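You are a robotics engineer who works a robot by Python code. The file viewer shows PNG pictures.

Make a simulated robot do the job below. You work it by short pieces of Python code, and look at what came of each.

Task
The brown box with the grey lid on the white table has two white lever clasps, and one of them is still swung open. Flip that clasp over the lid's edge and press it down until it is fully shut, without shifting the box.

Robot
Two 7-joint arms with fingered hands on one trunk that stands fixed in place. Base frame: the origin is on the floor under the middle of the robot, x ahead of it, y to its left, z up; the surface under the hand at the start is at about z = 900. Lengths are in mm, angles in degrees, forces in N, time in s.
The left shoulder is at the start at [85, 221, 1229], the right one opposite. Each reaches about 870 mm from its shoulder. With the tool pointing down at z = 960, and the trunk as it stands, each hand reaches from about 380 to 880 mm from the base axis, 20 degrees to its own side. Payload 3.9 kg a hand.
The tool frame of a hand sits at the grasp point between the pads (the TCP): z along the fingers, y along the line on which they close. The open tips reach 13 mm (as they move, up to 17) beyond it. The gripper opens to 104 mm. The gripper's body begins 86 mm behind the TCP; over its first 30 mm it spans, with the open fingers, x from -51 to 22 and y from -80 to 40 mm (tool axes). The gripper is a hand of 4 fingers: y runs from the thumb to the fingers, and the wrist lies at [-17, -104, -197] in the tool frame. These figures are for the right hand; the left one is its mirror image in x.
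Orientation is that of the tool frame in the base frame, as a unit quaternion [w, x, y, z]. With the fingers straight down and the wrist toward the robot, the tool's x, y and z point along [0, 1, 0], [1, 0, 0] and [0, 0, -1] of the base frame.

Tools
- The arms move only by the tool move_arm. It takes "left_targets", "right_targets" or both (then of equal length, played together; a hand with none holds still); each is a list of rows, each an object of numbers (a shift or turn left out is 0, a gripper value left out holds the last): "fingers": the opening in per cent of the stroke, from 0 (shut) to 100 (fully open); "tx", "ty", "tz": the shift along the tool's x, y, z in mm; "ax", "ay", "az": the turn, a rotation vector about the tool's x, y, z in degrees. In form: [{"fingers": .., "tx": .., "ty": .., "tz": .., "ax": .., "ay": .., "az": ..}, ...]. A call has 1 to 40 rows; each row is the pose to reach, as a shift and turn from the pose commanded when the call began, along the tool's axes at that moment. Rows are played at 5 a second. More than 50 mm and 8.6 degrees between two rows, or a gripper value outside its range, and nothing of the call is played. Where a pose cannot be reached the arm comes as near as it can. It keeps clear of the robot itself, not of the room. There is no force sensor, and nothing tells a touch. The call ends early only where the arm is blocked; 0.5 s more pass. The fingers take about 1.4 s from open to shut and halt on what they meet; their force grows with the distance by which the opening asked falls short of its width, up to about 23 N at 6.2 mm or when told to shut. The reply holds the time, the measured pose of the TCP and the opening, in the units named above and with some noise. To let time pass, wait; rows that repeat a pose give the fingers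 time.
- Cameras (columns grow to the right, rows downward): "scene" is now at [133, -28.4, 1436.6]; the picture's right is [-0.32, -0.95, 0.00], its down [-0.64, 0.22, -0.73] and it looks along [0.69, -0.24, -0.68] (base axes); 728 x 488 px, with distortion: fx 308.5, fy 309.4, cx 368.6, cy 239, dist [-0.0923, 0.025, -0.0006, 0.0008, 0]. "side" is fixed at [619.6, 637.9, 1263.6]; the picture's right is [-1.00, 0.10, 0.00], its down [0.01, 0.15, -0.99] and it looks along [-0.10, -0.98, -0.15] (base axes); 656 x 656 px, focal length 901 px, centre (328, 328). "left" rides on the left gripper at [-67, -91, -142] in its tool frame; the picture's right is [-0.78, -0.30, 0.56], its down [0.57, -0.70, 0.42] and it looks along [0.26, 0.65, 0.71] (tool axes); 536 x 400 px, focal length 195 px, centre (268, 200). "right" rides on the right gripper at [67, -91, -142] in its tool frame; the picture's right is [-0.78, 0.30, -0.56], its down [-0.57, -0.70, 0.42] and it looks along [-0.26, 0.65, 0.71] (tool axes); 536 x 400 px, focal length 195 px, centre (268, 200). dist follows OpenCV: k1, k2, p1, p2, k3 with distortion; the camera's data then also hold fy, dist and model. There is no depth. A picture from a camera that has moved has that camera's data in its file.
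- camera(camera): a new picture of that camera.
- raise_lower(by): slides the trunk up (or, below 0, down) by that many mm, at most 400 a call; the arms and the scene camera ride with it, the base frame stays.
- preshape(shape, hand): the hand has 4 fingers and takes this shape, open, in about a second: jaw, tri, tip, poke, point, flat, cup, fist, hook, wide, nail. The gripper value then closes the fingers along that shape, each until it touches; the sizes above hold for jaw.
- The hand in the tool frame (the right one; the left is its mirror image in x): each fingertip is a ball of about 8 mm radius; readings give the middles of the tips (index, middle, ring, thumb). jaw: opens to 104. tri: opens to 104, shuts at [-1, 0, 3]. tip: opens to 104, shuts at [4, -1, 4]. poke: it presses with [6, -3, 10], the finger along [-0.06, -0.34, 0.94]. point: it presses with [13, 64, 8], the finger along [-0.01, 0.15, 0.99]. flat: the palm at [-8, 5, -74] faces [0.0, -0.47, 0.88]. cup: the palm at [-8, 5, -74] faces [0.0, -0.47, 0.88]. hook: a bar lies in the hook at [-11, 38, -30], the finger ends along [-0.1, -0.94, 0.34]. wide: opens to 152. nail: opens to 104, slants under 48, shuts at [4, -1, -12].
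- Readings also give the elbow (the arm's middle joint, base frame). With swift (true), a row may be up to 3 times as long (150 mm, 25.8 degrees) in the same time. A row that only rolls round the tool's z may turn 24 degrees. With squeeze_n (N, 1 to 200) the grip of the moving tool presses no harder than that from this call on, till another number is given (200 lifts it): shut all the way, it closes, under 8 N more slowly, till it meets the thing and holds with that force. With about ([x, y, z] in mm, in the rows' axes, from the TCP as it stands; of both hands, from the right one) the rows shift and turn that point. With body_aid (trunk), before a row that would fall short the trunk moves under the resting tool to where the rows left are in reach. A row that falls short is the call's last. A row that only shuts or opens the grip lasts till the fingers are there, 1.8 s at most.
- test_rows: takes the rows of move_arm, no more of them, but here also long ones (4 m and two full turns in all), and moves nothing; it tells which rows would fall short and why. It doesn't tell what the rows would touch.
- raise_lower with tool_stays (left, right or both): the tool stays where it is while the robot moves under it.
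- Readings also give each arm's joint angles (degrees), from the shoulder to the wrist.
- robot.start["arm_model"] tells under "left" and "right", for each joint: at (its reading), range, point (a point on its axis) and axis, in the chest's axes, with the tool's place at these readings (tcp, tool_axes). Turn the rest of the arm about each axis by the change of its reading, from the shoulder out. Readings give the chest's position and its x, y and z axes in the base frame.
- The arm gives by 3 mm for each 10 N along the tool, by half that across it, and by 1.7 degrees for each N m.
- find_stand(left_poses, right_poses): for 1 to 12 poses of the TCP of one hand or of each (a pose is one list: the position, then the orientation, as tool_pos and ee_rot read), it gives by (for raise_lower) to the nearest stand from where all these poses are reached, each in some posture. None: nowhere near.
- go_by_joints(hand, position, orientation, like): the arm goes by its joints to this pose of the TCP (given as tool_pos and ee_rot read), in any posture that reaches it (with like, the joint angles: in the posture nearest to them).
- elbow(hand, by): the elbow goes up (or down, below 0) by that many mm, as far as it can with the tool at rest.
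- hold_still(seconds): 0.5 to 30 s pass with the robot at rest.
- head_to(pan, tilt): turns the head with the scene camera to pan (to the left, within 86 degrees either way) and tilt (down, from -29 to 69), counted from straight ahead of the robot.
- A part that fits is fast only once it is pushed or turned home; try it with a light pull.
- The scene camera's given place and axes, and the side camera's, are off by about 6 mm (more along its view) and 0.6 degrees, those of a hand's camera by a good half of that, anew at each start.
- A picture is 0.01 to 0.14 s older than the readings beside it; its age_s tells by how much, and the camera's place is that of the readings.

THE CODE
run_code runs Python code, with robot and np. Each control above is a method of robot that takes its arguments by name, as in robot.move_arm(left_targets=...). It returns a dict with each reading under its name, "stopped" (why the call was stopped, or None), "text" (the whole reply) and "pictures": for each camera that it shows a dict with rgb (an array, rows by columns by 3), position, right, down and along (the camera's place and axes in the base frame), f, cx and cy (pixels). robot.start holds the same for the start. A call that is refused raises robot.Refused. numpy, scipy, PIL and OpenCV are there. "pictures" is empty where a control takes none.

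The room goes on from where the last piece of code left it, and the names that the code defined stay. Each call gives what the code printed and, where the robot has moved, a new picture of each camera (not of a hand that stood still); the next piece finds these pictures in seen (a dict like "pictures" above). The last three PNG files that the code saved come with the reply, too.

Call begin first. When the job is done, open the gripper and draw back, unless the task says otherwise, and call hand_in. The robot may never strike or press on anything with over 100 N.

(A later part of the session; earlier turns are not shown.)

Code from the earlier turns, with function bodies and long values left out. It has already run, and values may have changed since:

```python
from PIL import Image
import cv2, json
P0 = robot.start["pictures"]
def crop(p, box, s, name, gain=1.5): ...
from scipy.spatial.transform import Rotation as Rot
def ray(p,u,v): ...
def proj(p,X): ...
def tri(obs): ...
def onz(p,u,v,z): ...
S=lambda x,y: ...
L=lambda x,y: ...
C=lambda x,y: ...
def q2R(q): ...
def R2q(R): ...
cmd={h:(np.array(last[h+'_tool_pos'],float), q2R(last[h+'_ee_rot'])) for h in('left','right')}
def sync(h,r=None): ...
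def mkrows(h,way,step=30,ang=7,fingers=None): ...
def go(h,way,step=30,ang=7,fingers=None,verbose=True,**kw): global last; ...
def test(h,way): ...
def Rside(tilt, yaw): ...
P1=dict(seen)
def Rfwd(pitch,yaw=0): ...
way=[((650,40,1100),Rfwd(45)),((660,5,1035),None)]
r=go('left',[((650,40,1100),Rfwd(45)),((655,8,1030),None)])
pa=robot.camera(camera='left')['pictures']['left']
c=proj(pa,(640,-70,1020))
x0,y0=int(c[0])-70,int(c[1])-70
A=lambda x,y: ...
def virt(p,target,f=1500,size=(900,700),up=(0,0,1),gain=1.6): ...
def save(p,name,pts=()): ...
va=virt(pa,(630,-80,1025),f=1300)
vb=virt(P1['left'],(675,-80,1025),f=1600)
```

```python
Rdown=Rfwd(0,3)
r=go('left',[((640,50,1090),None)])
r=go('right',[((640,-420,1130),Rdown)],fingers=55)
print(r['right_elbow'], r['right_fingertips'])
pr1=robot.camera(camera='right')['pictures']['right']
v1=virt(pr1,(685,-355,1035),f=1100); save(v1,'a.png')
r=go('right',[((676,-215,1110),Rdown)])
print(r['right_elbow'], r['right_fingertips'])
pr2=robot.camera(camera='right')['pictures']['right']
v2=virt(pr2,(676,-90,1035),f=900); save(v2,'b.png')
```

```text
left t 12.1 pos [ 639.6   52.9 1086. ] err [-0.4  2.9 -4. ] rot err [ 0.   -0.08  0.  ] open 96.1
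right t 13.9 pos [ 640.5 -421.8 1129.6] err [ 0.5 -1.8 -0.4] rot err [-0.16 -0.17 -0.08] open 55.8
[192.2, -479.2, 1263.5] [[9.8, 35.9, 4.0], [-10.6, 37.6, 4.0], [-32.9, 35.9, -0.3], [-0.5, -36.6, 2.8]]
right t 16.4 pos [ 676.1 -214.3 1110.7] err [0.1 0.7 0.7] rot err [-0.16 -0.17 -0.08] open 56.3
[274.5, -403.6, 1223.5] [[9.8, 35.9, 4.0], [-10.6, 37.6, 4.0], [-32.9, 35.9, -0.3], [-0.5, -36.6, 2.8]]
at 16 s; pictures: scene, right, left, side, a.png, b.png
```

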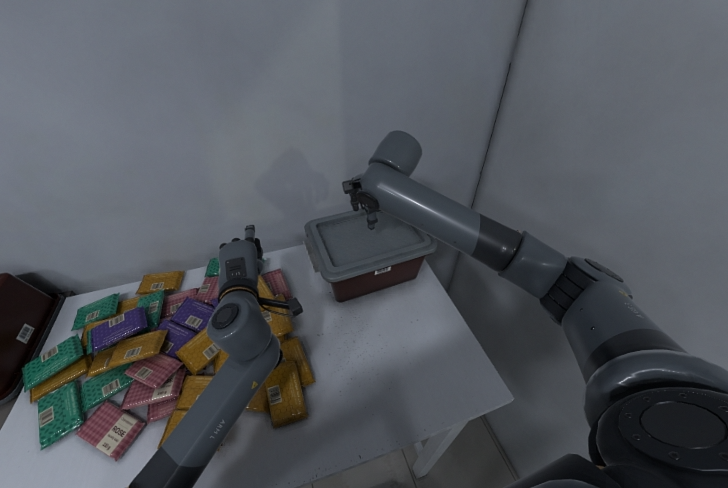

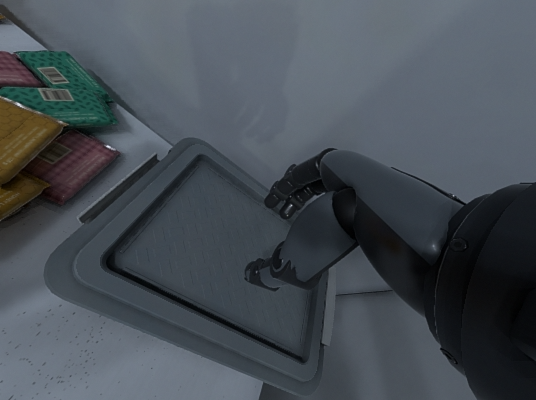

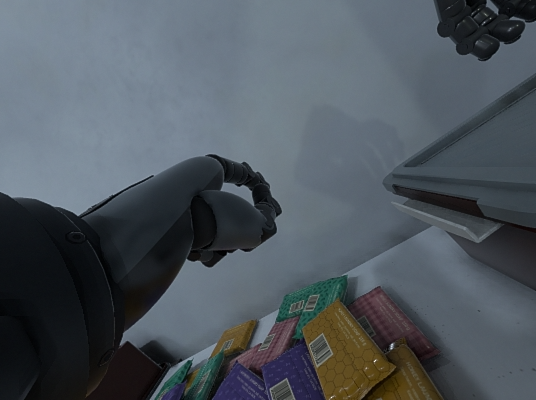

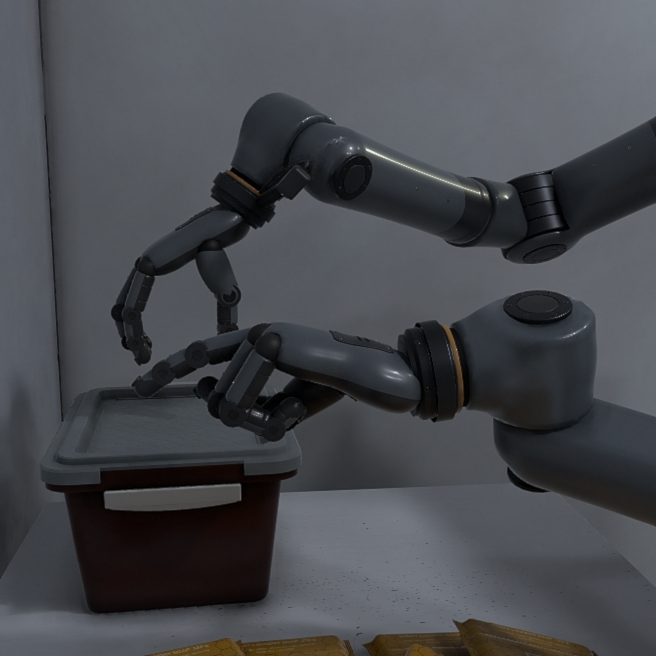

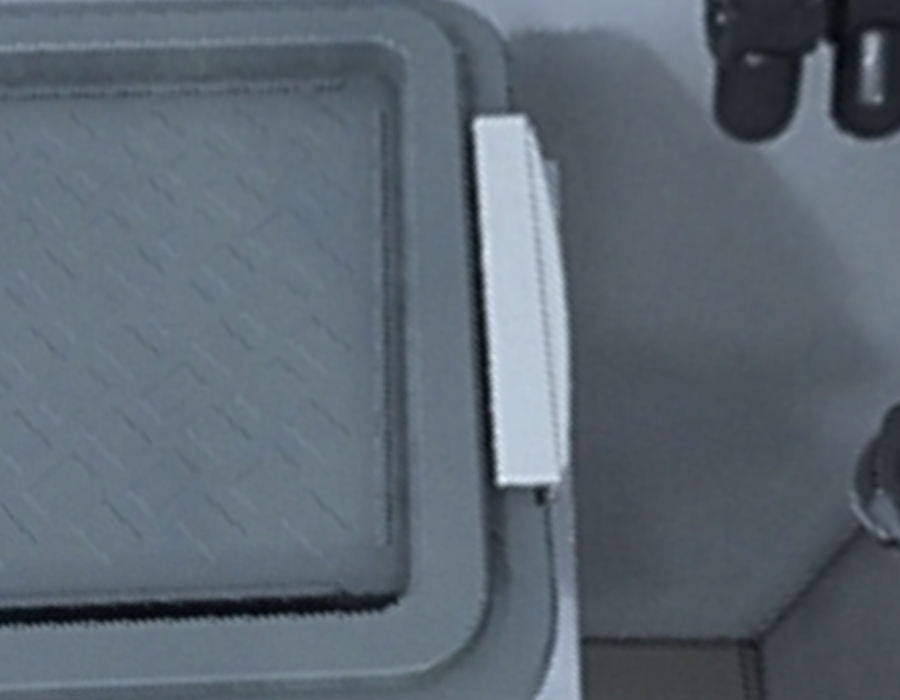

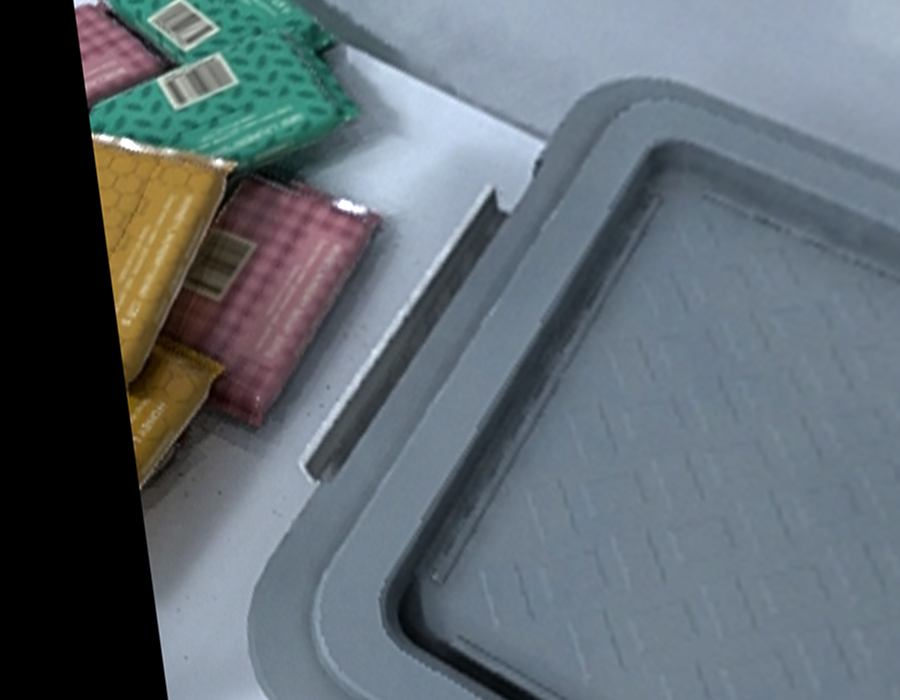

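```python
Rr=lambda x,y:(P0['right'],80+x/5,70+y/5)
print('floor nl',tri([Rr(240,308),(v2,437,578)]))
print('floor fl',tri([Rr(478,135),(v2,660,198)]))
print('hook near',tri([Rr(110,210),(v2,303,464)]), tri([A(570,513),(v2,303,464)]))
print('hook far',tri([Rr(330,85),(v2,491,186)]), tri([A(360,415),(v2,491,186)]))
print('closed hook inner near/far',tri([Rr(897,685),(v1,498,484)]),tri([Rr(968,505),(v1,476,118)]))
print('closed hook outer near',tri([Rr(922,702),(v1,558,484)]))
pl2=seen['left']
# packet corners
print('yellow top corner',tri([(pa,289,288),(pl2,338,300)]), 'yellow right',tri([(pa,314,348),(pl2,396,368)]), 'y2', tri([(pa,333,322),(pl2,404,338)]),'pink',tri([(pa,333,275),(pl2,379,286)]))
def Rwork(tilt,roll,yaw=3):
    R=Rside(tilt,yaw)
    Rp=R@Rot.from_euler('z',roll,degrees=True).as_matrix()
    Rm=R@Rot.from_euler('z',-roll,degrees=True).as_matrix()
    return Rp if Rp[2,1]<Rm[2,1] else Rm
TIP=np.array([-13.2,62.7,0.6])
def tcp_for(tip,R): return np.array(tip,float)-R@TIP
for tilt,roll in[(15,45),(15,30),(15,60)]:
    R=Rwork(tilt,roll); print(np.round(R,2)); print('wrist',tcp_for((676,-70,992),R)+R@[17,-104,-197],'cam',tcp_for((676,-70,992),R)+R@[-67,-91,-142])
    test('left',[(tcp_for((672,0,1080),R),R),(tcp_for((674,-35,992),R),R),(tcp_for((676,-70,992),R),R),(tcp_for((676,-70,1033),R),R),(tcp_for((676,-80,1033),R),R)])
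```

```text
floor nl (array([ 622. , -120.7, 1034.3]), array([0.5, 0.5]))
floor fl (array([ 748.5, -116.2, 1041.7]), array([0.4, 0.4]))
hook near (array([ 629.1,  -73.4, 1027.9]), array([0.5, 0.5])) (array([ 631. ,  -72.1, 1017.6]), array([1.7, 1.7]))
hook far (array([ 733.7,  -67.6, 1028.8]), array([0.1, 0.1])) (array([ 740.5,  -65.7, 1017.7]), array([2.1, 2.1]))
closed hook inner near/far (array([ 645. , -366.8, 1043.3]), array([0.4, 0.4])) (array([ 749.1, -360.9, 1049.3]), array([0.1, 0.1]))
closed hook outer near (array([ 646.2, -380.1, 1041.7]), array([0.1, 0.1]))
yellow top corner (array([734.4,  62.5, 934.7]), array([1.2, 1.2])) yellow right (array([626. ,  25. , 936.4]), array([0.6, 0.6])) y2 (array([655. ,   8.8, 926.9]), array([1.5, 1.5])) pink (array([762.9,   6.8, 904.5]), array([1.6, 1.6]))
[[-0.72  0.7   0.05]
 [ 0.15  0.22 -0.96]
 [-0.68 -0.68 -0.26]]
wrist [ 528.2796965    88.37166899 1136.37387712] cam [ 600.23549907   25.93215126 1170.63273147]
every row is in reach
left fingertips at the last pose, as now bent (base frame): [[674.0, -78.0, 1031.0], [606.0, -36.0, 1077.0], [590.0, -29.0, 1067.0], [654.0, -61.0, 1063.0]]
[[-0.51  0.86  0.05]
 [ 0.2   0.17 -0.96]
 [-0.84 -0.48 -0.26]]
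wrist [ 507.53765568   97.47640339 1098.38976856] cam [ 564.40073289   30.08835236 1148.14357272]
every row is in reach
left fingertips at the last pose, as now bent (base frame): [[674.0, -78.0, 1031.0], [599.0, -32.0, 1059.0], [587.0, -23.0, 1046.0], [647.0, -60.0, 1057.0]]
[[-0.87  0.49  0.05]
 [ 0.08  0.25 -0.96]
 [-0.48 -0.84 -0.26]]
wrist [ 558.40788415   81.46360783 1168.00443117] cam [ 640.74222242   24.61229135 1183.46355644]
every row is in reach
left fingertips at the last pose, as now bent (base frame): [[674.0, -78.0, 1031.0], [617.0, -40.0, 1092.0], [598.0, -34.0, 1087.0], [661.0, -62.0, 1067.0]]
at 16 s; pictures: scene, side
```

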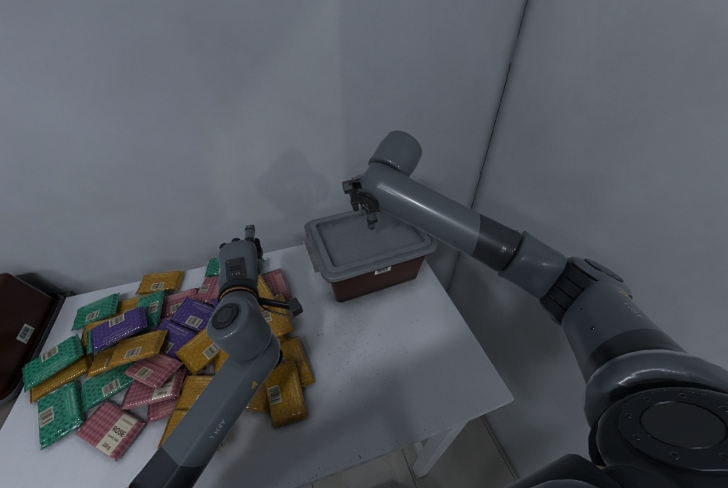

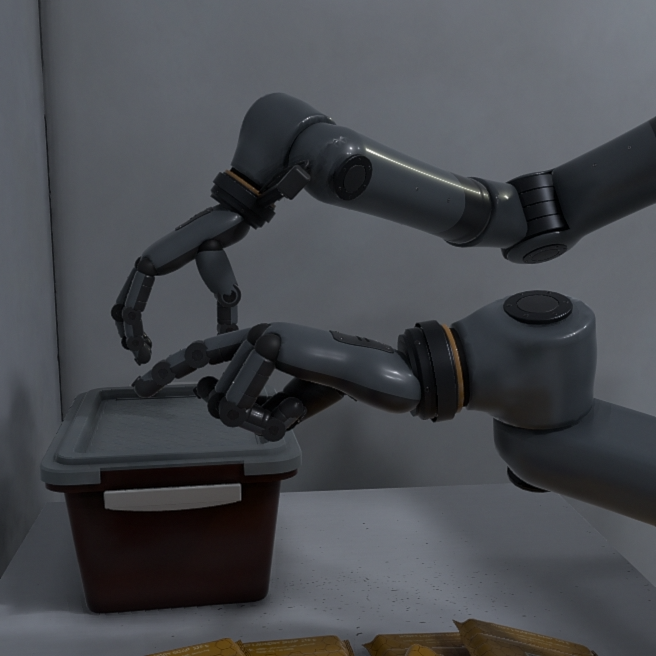

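```python
RW=Rwork(8,45)
def tipof(r,h='left',i=0): return np.round(np.array(r[h+'_tool_pos'])+q2R(r[h+'_ee_rot'])@np.array(r[h+'_fingertips'][i]),1)
test('left',[(tcp_for((672,0,1090),RW),RW),(tcp_for((674,-30,1030),RW),RW),(tcp_for((674,-30,990),RW),RW),(tcp_for((676,-72,990),RW),RW),(tcp_for((676,-80,1033),RW),RW)])
r=go('left',[(tcp_for((672,0,1090),RW),RW),(tcp_for((674,-28,1025),RW),RW)])
print([tipof(r,'left',i) for i in range(4)], r['left_elbow'], r['left_joint angles'])
r=go('right',[((680,-190,1062),Rdown)],step=15)
print([tipof(r,'right',i) for i in range(4)])
pl3=robot.camera(camera='left')['pictures']['left']
save(virt(pl3,(676,-70,1020),f=900),'a.png',[tipof(r)])
```

```text
every row is in reach
left fingertips at the last pose, as now bent (base frame): [[674.0, -78.0, 1031.0], [605.0, -31.0, 1071.0], [590.0, -25.0, 1060.0], [654.0, -57.0, 1061.0]]
left t 20.9 pos [ 617.8  -33.3 1057.1] err [-2.8  1.8 -2.6] rot err [ 0.07 -0.05 -0.01] open 96.1
[array([ 671.2,  -26.2, 1022.4]), array([ 601.7,   22. , 1061.9]), array([ 586.1,   27.9, 1051.8]), array([ 650.2,   -3.7, 1052.2])] [194.8, 264.6, 1082.1] [19.2, 11.8, -21.9, 98.1, 45.6, -57.9, 94.7]
right t 22.6 pos [ 678.4 -189.  1063.3] err [-1.6  1.   1.3] rot err [-0.16 -0.17 -0.08] open 56.3
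[array([ 713.8, -177.4, 1059.4]), array([ 716.5, -197.7, 1059.4]), array([ 715.9, -220. , 1063.8]), array([ 641.9, -191.4, 1060.4])]
at 23 s; pictures: scene, right, left, side, a.png
```

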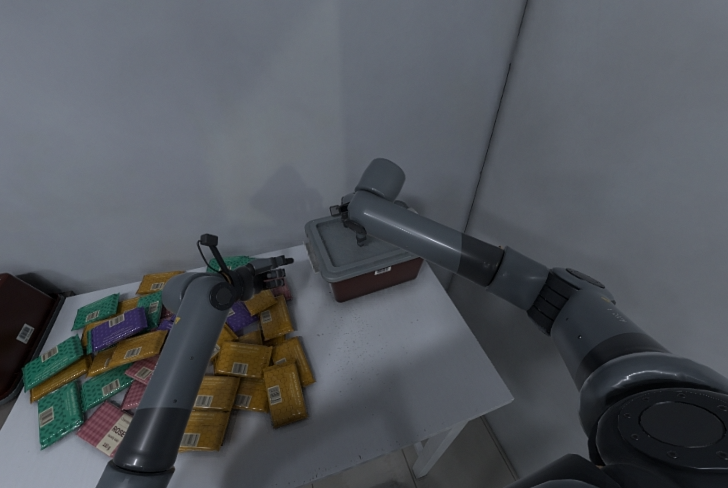

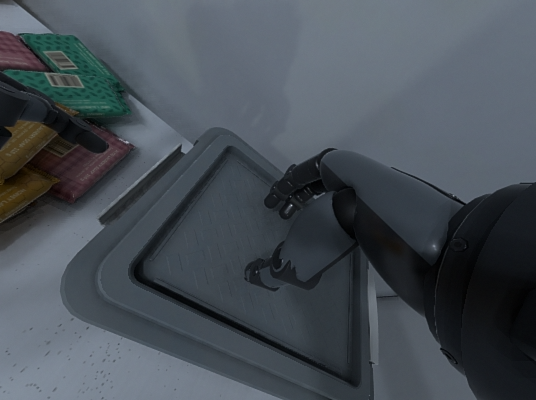

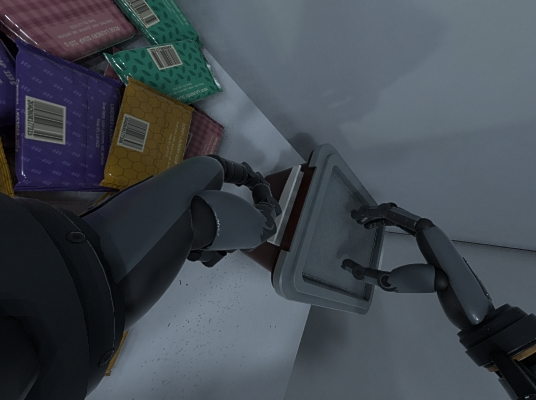

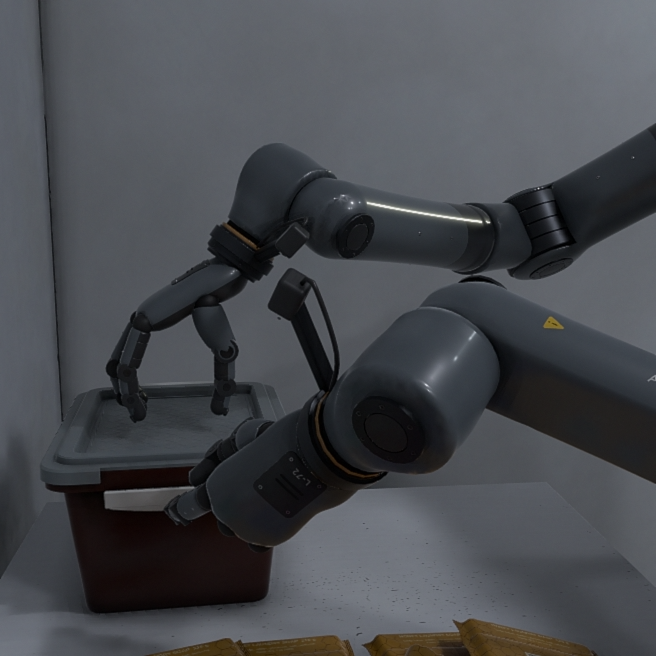

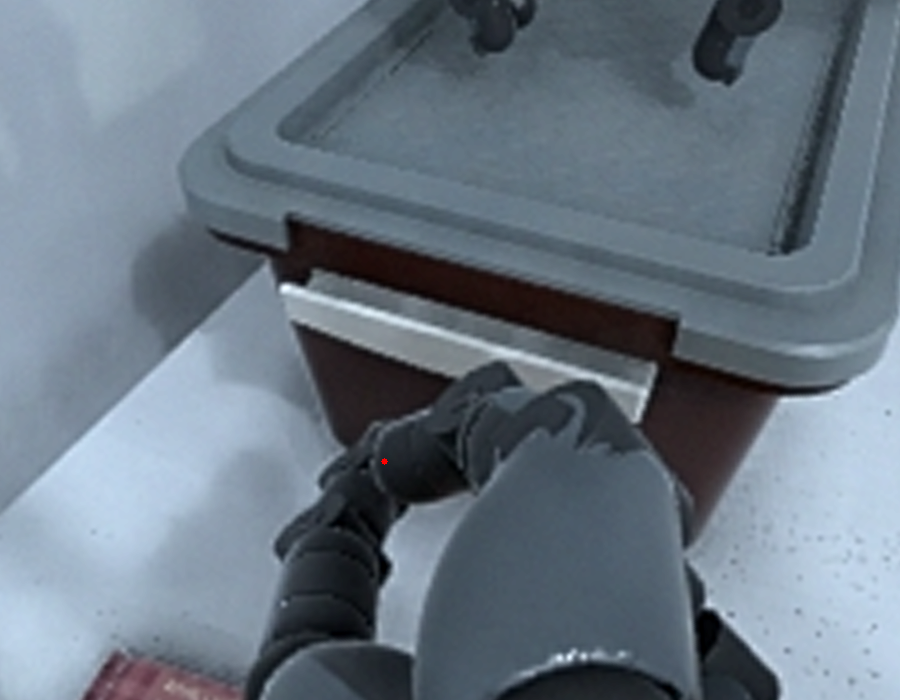

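```python
for z in np.arange(1054,1025,-2.0):
    r=go('right',[((680,-190,z),Rdown)],verbose=False)
    e=np.array(r['right_tool_pos'])-np.array([680,-190,z])
    print(z,np.round(e,1),r['right_fingertips'], np.round(np.degrees(Rot.from_matrix(q2R(r['right_ee_rot'])@Rdown.T).as_rotvec()),2))
    if e[2]>3.5 or r['stopped']: break
```

```text
1054.0 [-0.9 -1.5  0.1] [[9.8, 35.9, 4.0], [-10.6, 37.6, 4.0], [-32.9, 35.9, -0.3], [-0.5, -36.6, 2.8]] [-0.08 -0.08 -0.08]
1052.0 [ 0.7 -0.4  0. ] [[9.8, 35.9, 4.0], [-10.6, 37.6, 4.0], [-32.9, 35.9, -0.3], [-0.5, -36.6, 2.8]] [-0.24 -0.09  0.08]
1050.0 [ 0.4  0.  -0.4] [[9.8, 35.9, 4.0], [-10.6, 37.6, 4.0], [-32.9, 35.9, -0.3], [-0.5, -36.6, 2.8]] [-0.24 -0.09  0.08]
1048.0 [0.8 0.4 0. ] [[9.8, 35.9, 4.0], [-10.6, 37.6, 4.0], [-32.9, 35.9, -0.3], [-0.5, -36.6, 2.8]] [-0.24 -0.09  0.08]
1046.0 [-0.8  0.   0.8] [[9.8, 35.9, 4.0], [-10.2, 36.4, 4.4], [-32.9, 35.9, -0.3], [-0.5, -36.6, 2.8]] [-0.24 -0.09  0.08]
1044.0 [-0.7  0.1  2.7] [[9.8, 35.9, 4.0], [-10.2, 36.4, 4.4], [-32.9, 35.9, -0.3], [0.3, -38.2, 2.8]] [-0.23 -0.41 -0.08]
1042.0 [-0.8  0.4  4.6] [[9.8, 35.9, 4.0], [-10.2, 36.4, 4.4], [-32.9, 35.9, -0.3], [0.3, -38.2, 2.8]] [-0.23 -0.41 -0.08]
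at 27 s; pictures: scene, right, side
```

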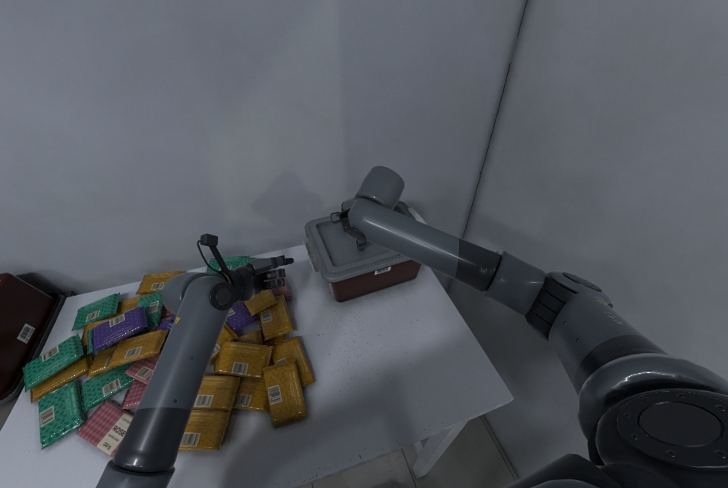

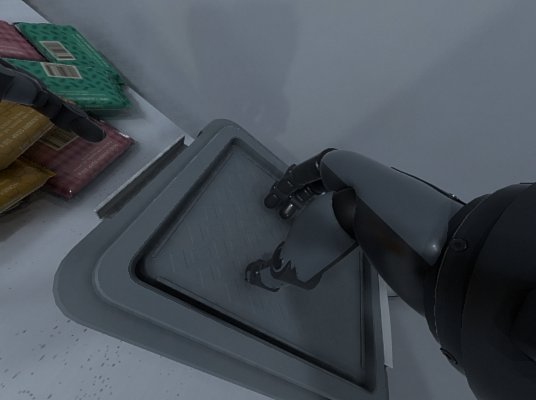

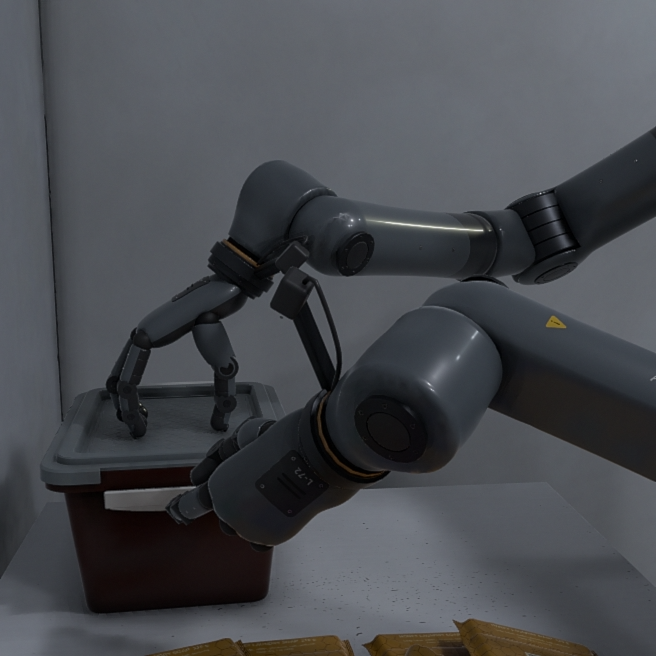

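```python
r=go('right',[((680,-190,1040.5),Rdown)])
def tipgo(pts,step=10,show=True):
    r=go('left',[(tcp_for(p,RW),RW) for p in pts],step=step,verbose=False)
    if show: print('cmd',pts[-1],'tip',tipof(r),'tcp err',np.round(np.array(r['left_tool_pos'])-cmd['left'][0],1),'ftip',r['left_fingertips'][0],'right',r['right_tool_pos'])
    return r
def look(n=''):
    global pl,pr,ps
    pl=robot.camera(camera='left')['pictures']['left']; pr=robot.camera(camera='right')['pictures']['right']; ps=robot.camera(camera='side')['pictures']['side']
    save(virt(pl,(676,-75,1020),f=1000,gain=1.8),'a.png'); save(virt(pr,(676,-75,1025),f=800,gain=1.8),'b.png'); crop(ps,(40,420,310,590),4,'c.png',1.8)
r=tipgo([(677,-32,990),(679,-58,990)])
look()
```

```text
right t 27.1 pos [ 679.2 -189.7 1046.5] err [-0.8  0.3  6. ] rot err [-0.23 -0.41 -0.08] open 56.4
cmd (679, -58, 990) tip [675.8 -56.9 988.2] tcp err [-3.2  1.  -1.8] ftip [-13.2, 62.7, 0.6] right [679.0, -189.6, 1046.9]
at 30 s; pictures: scene, left, side, a.png, b.png, c.png
```

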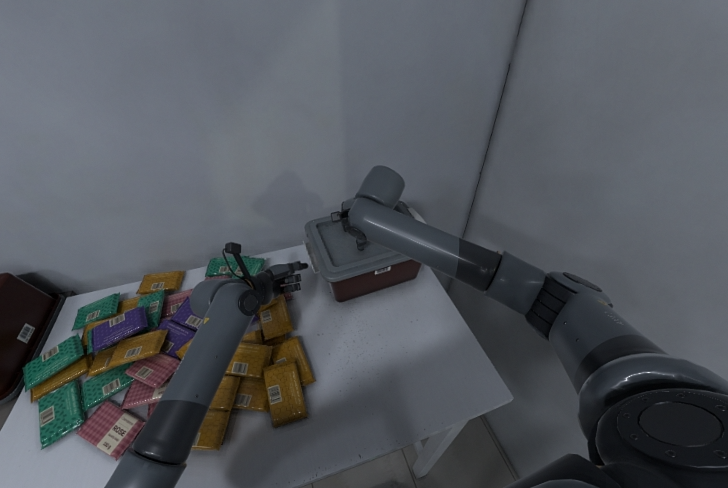

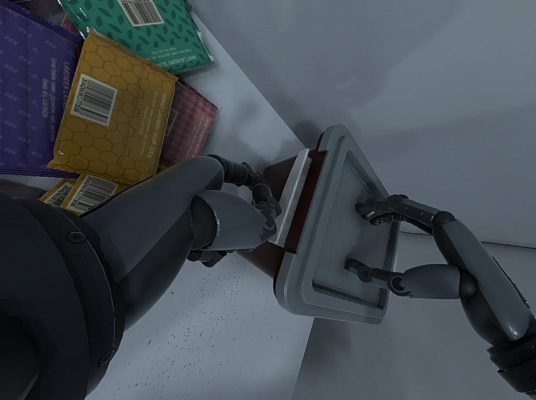

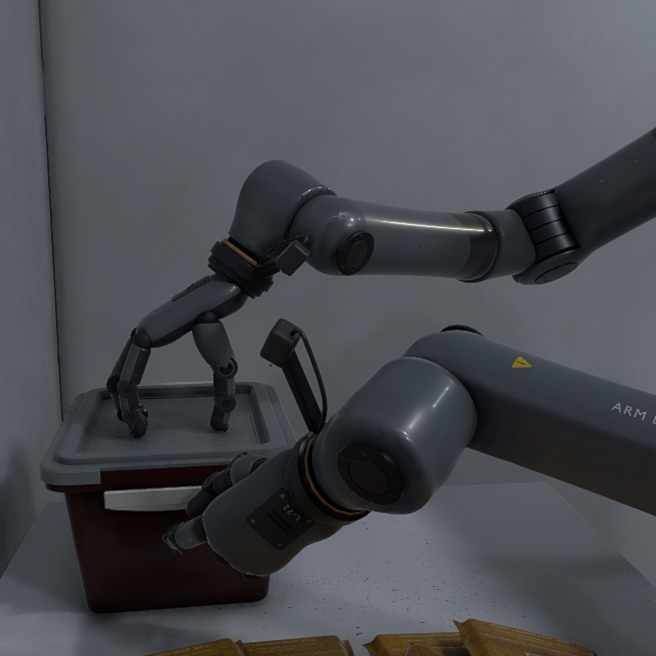

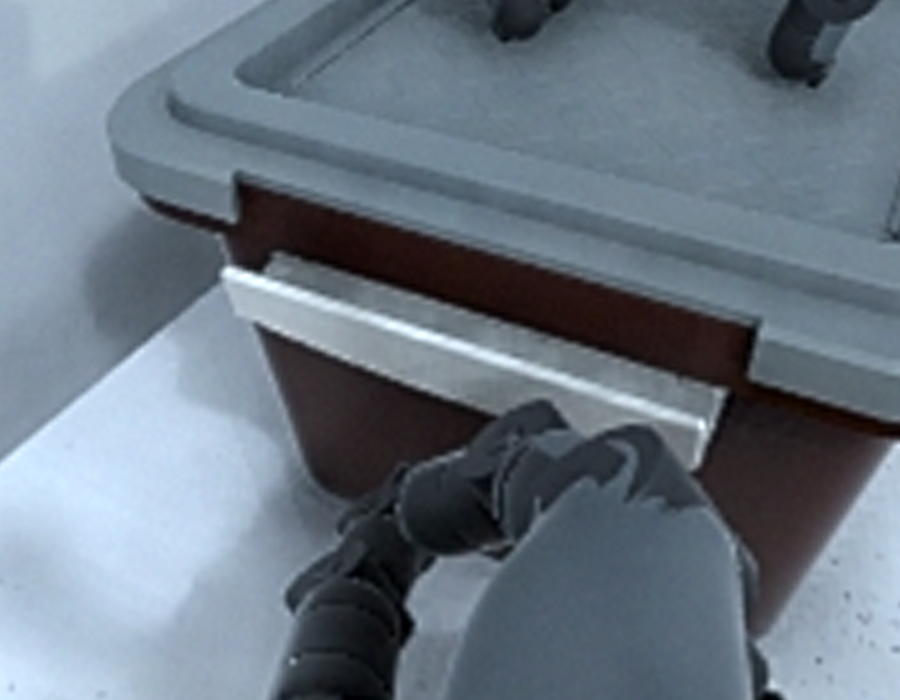

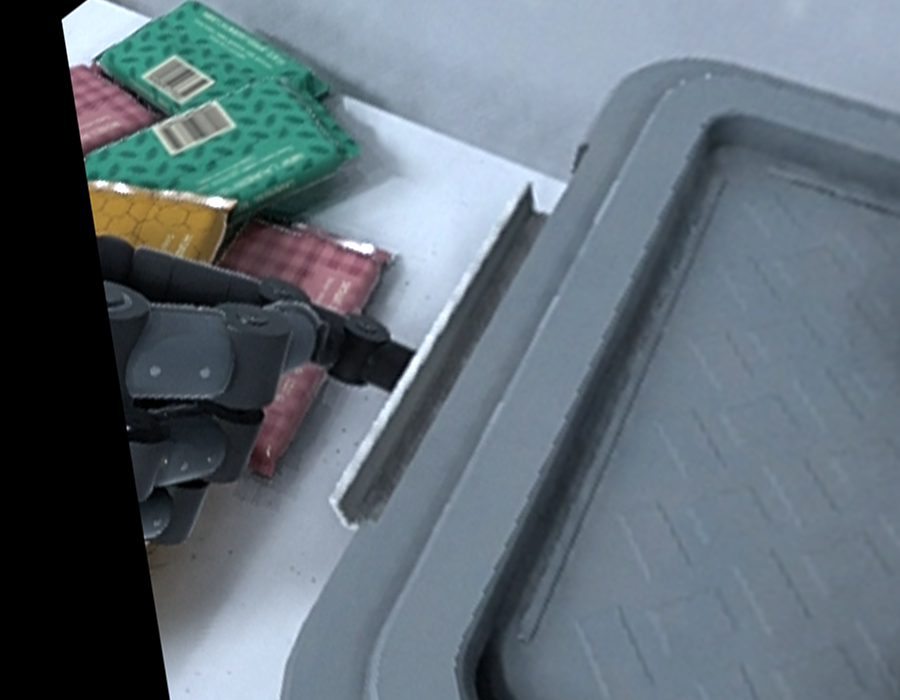

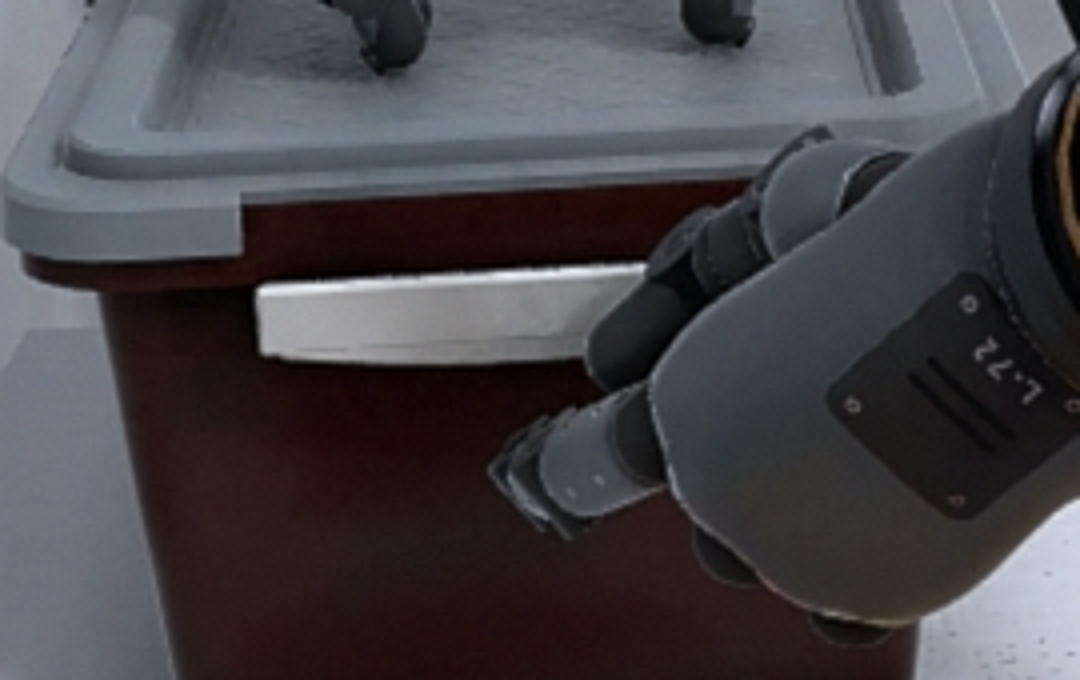

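```python
r=tipgo([(680,-72,992)],step=7)
r=tipgo([(680,-72,1002)],step=4)
r=tipgo([(680,-69.5,1010)],step=4)
look()
```

```text
cmd (680, -72, 992) tip [677.5 -70.7 990.9] tcp err [-2.5  1.2 -1.1] ftip [-13.2, 62.7, 0.6] right [678.3, -188.6, 1047.0]
cmd (680, -72, 1002) tip [679.5 -69.3 999.2] tcp err [-1.3  2.2 -2.2] ftip [-13.5, 63.7, 0.5] right [678.3, -188.6, 1047.5]
cmd (680, -69.5, 1010) tip [ 678.1  -64.8 1008.7] tcp err [-0.8  2.2 -2.2] ftip [-12.9, 61.6, -1.9] right [678.3, -188.6, 1047.5]
at 33 s; pictures: scene, left, side, a.png, b.png, c.png
```

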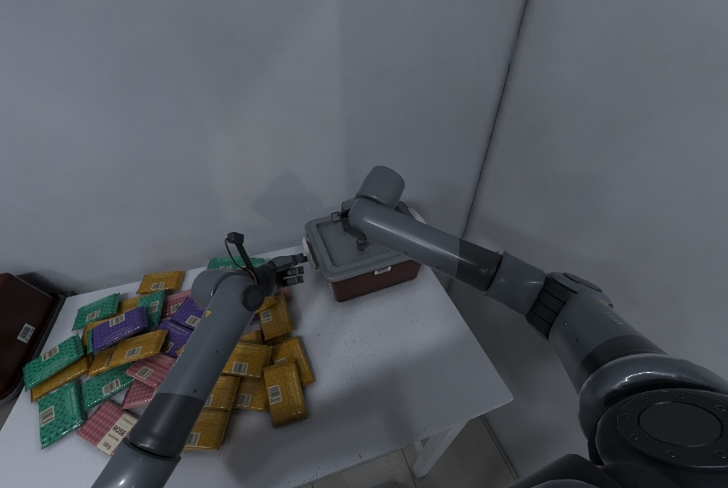

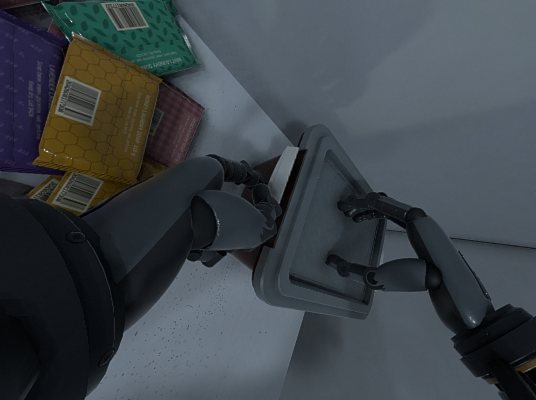

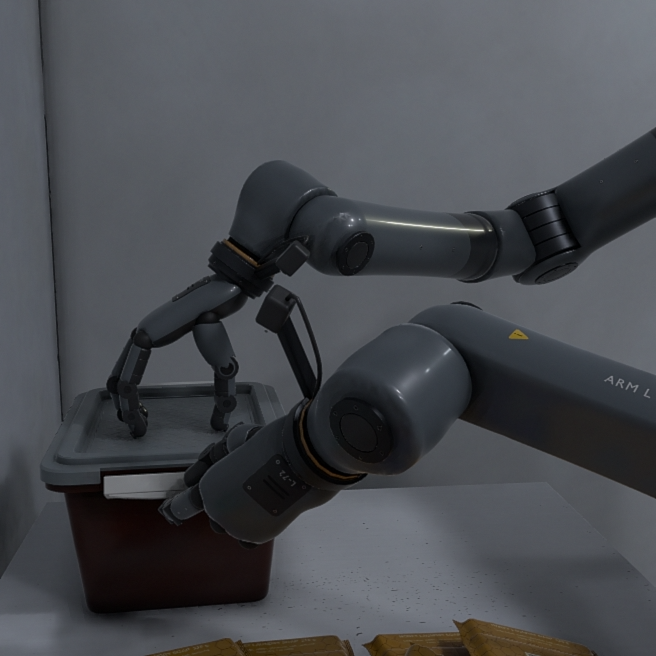

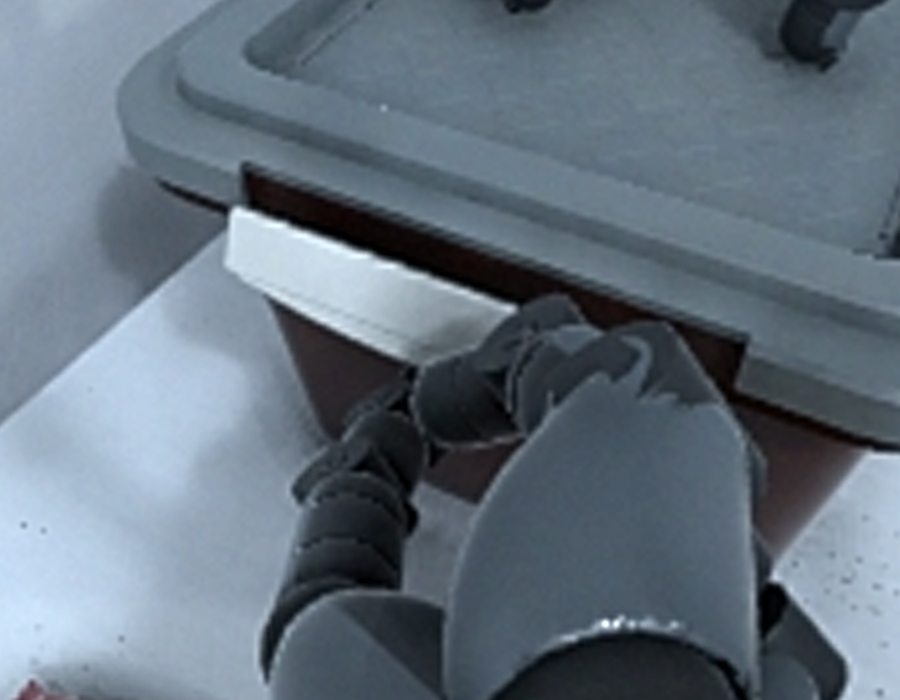

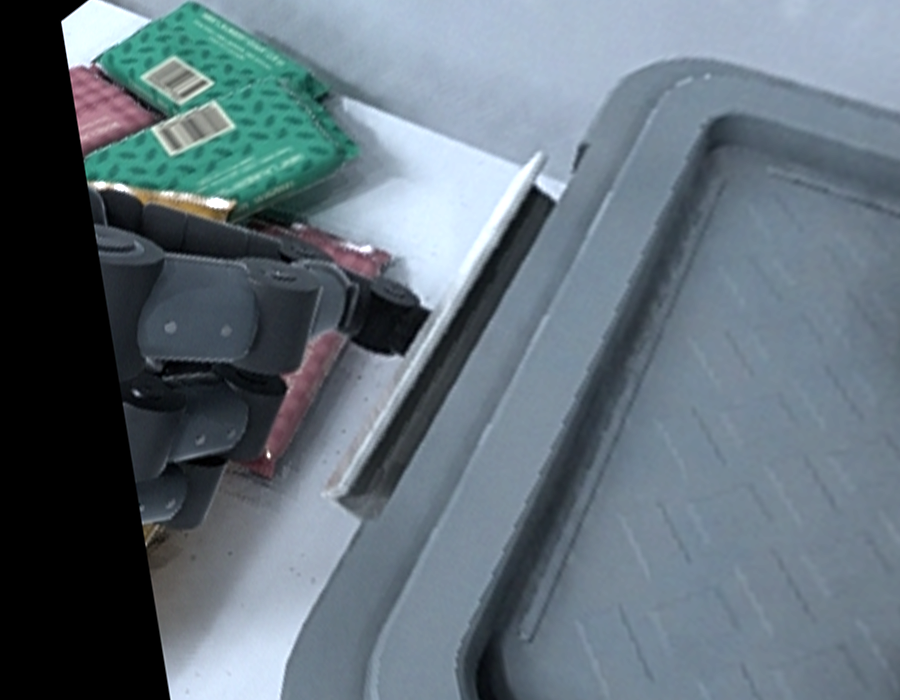

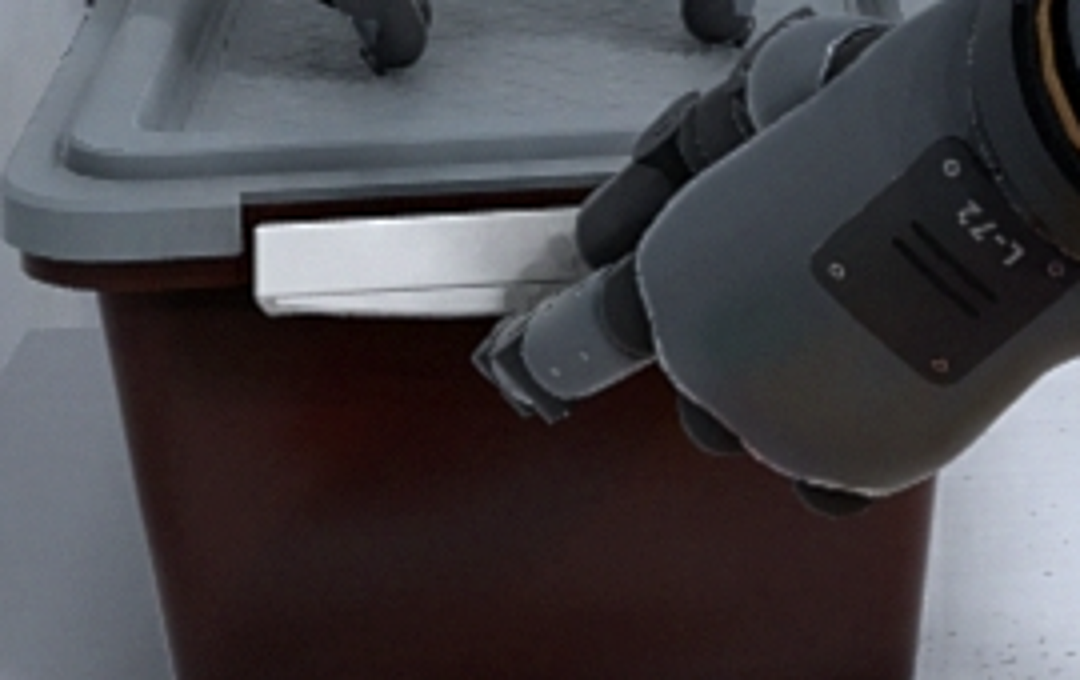

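```python
r=tipgo([(680,-68,1018)],step=4)
r=tipgo([(680,-68,1026)],step=4)
r=tipgo([(680,-69,1032)],step=3)
look()
```

```text
cmd (680, -68, 1018) tip [ 677.7  -65.8 1015.8] tcp err [-1.6  1.5 -2.7] ftip [-13.0, 62.0, -0.1] right [678.5, -188.6, 1047.5]
cmd (680, -68, 1026) tip [ 678.3  -64.9 1023.2] tcp err [-1.8  1.7 -2.6] ftip [-13.0, 63.1, -0.6] right [677.9, -190.2, 1046.8]
cmd (680, -69, 1032) tip [ 677.6  -66.1 1030.2] tcp err [-2.5  1.5 -1.6] ftip [-13.0, 63.1, -0.6] right [677.7, -190.2, 1046.4]
at 36 s; pictures: scene, right, left, side, a.png, b.png, c.png
```

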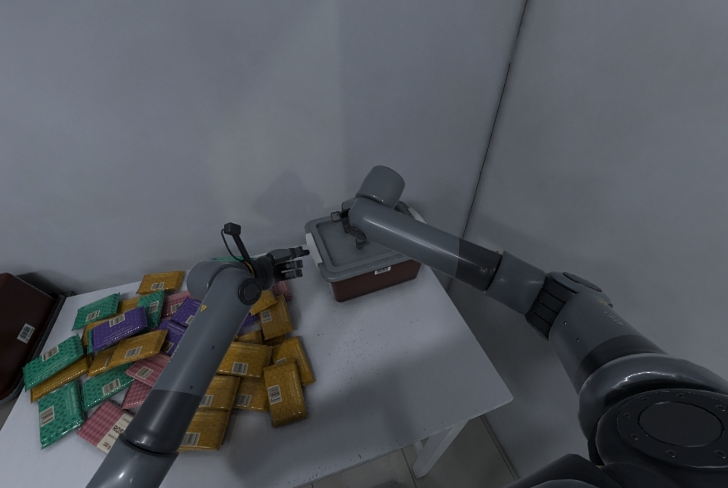

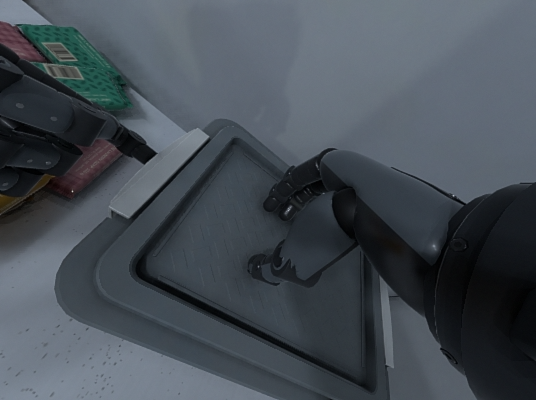

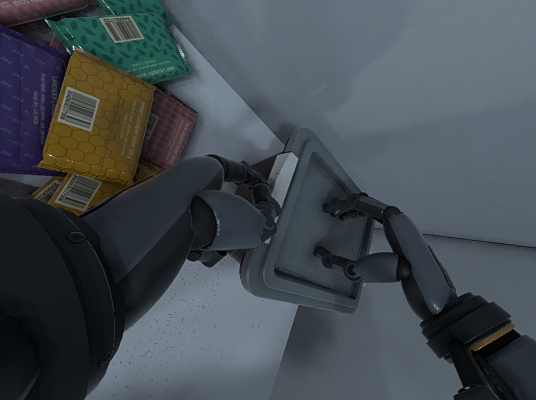

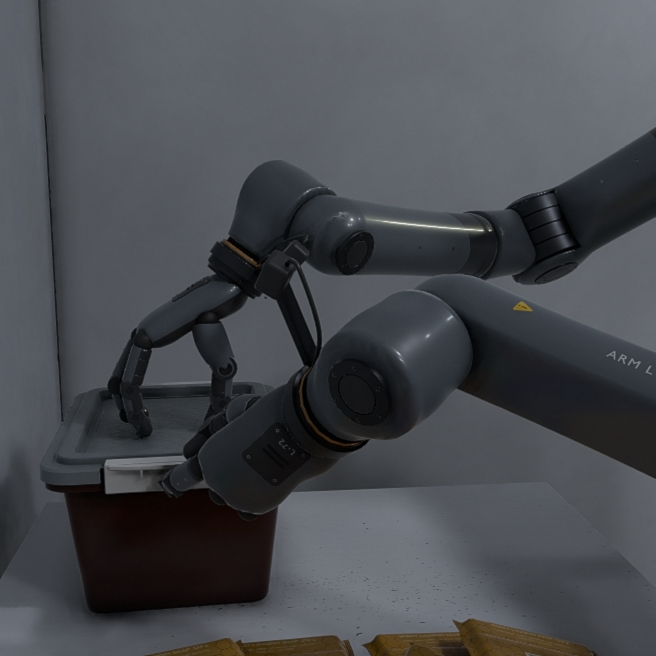

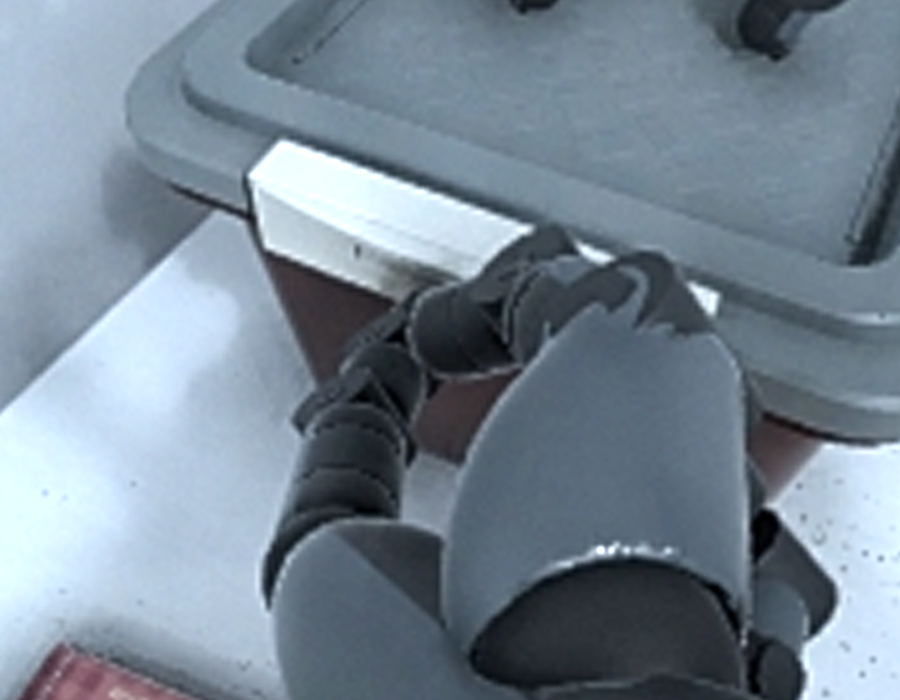

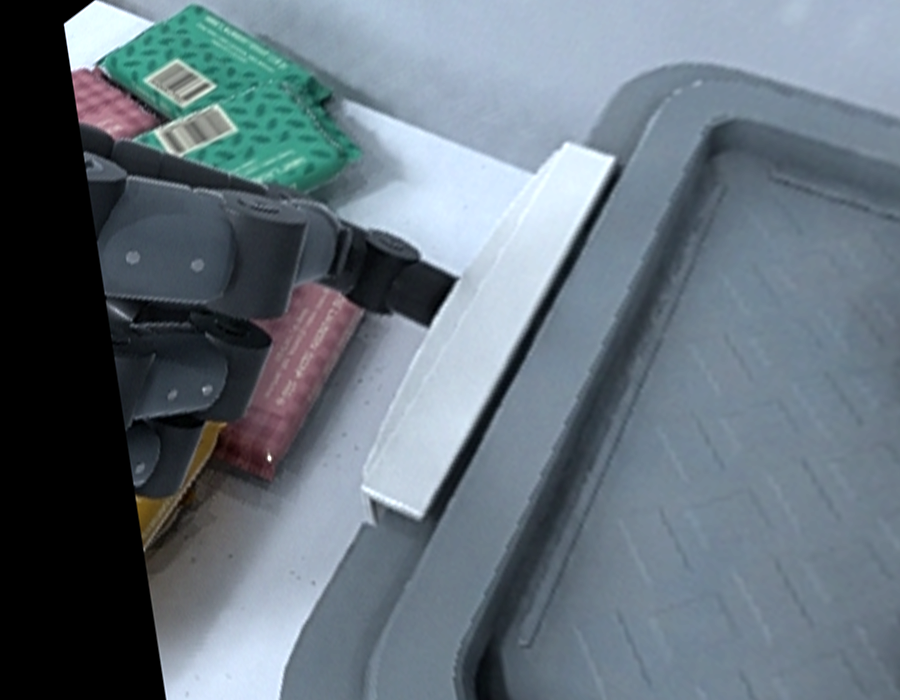

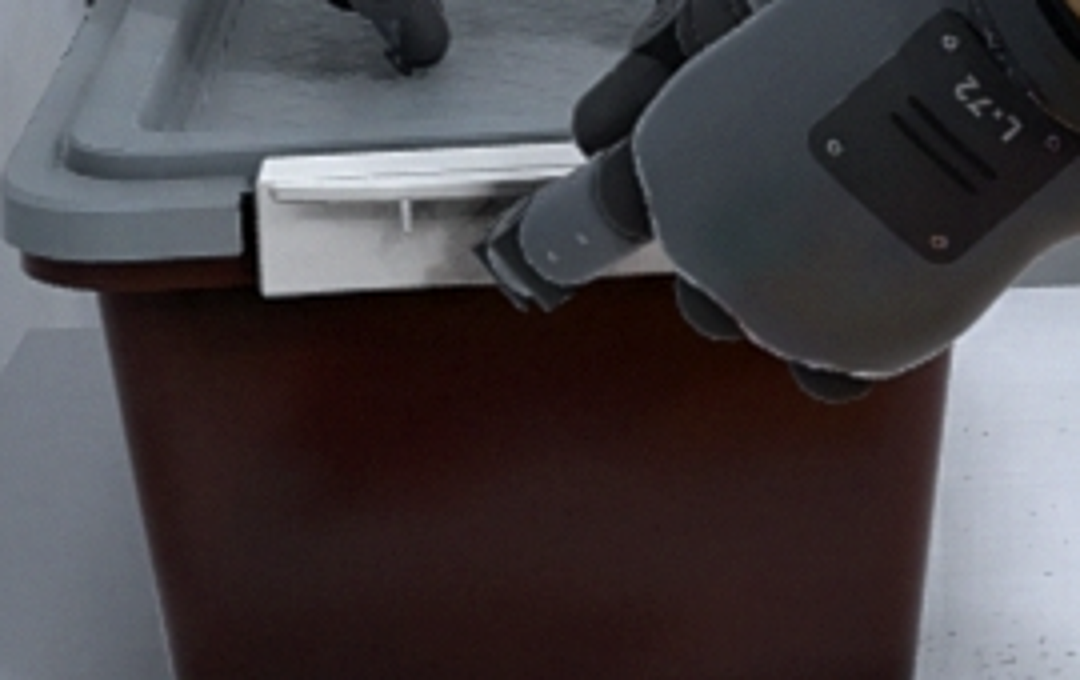

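```python
ims=[virt(pr,(676,-85,1040),f=900,size=(450,600),gain=1.8)['rgb']]
for y in(-71,-73,-75,-77):
    r=tipgo([(680,y,1033)],step=2)
    print('   rf',r['right_fingertips'])
    p=robot.camera(camera='right')['pictures']['right']
    if y in(-73,-77): ims.append(virt(p,(676,-85,1040),f=900,size=(450,600),gain=1.8)['rgb'])
look()
Image.fromarray(np.hstack(ims)).save('b.png')
```

```text
cmd (680, -71, 1033) tip [ 680.6  -68.6 1029.8] tcp err [ 0.5  1.  -3. ] ftip [-13.0, 63.1, -0.6] right [679.5, -189.6, 1047.6]
   rf [[9.6, 34.9, 3.8], [-10.6, 36.4, 3.1], [-32.9, 35.9, -0.3], [0.3, -32.4, 3.1]]
cmd (680, -73, 1033) tip [ 679.4  -70.3 1030.9] tcp err [-1.4  2.  -1.5] ftip [-13.3, 63.8, 0.2] right [679.4, -189.6, 1047.6]
   rf [[9.6, 34.9, 3.8], [-10.6, 36.4, 3.1], [-32.9, 35.9, -0.3], [0.3, -32.4, 3.1]]
cmd (680, -75, 1033) tip [ 680.1  -71.6 1029.7] tcp err [-0.7  2.5 -2.7] ftip [-13.3, 63.8, 0.2] right [679.4, -189.6, 1047.6]
   rf [[9.6, 34.9, 3.8], [-10.6, 36.4, 3.1], [-32.9, 35.9, -0.3], [0.3, -32.4, 3.1]]
cmd (680, -77, 1033) tip [ 679.5  -73.4 1030.6] tcp err [-1.2  2.5 -1.7] ftip [-13.3, 63.8, 0.2] right [679.5, -189.3, 1047.6]
   rf [[9.6, 34.9, 3.8], [-10.6, 36.4, 3.1], [-32.9, 35.9, -0.3], [0.3, -32.4, 3.1]]
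at 39 s; pictures: scene, right, left, side, a.png, c.png, b.png
```

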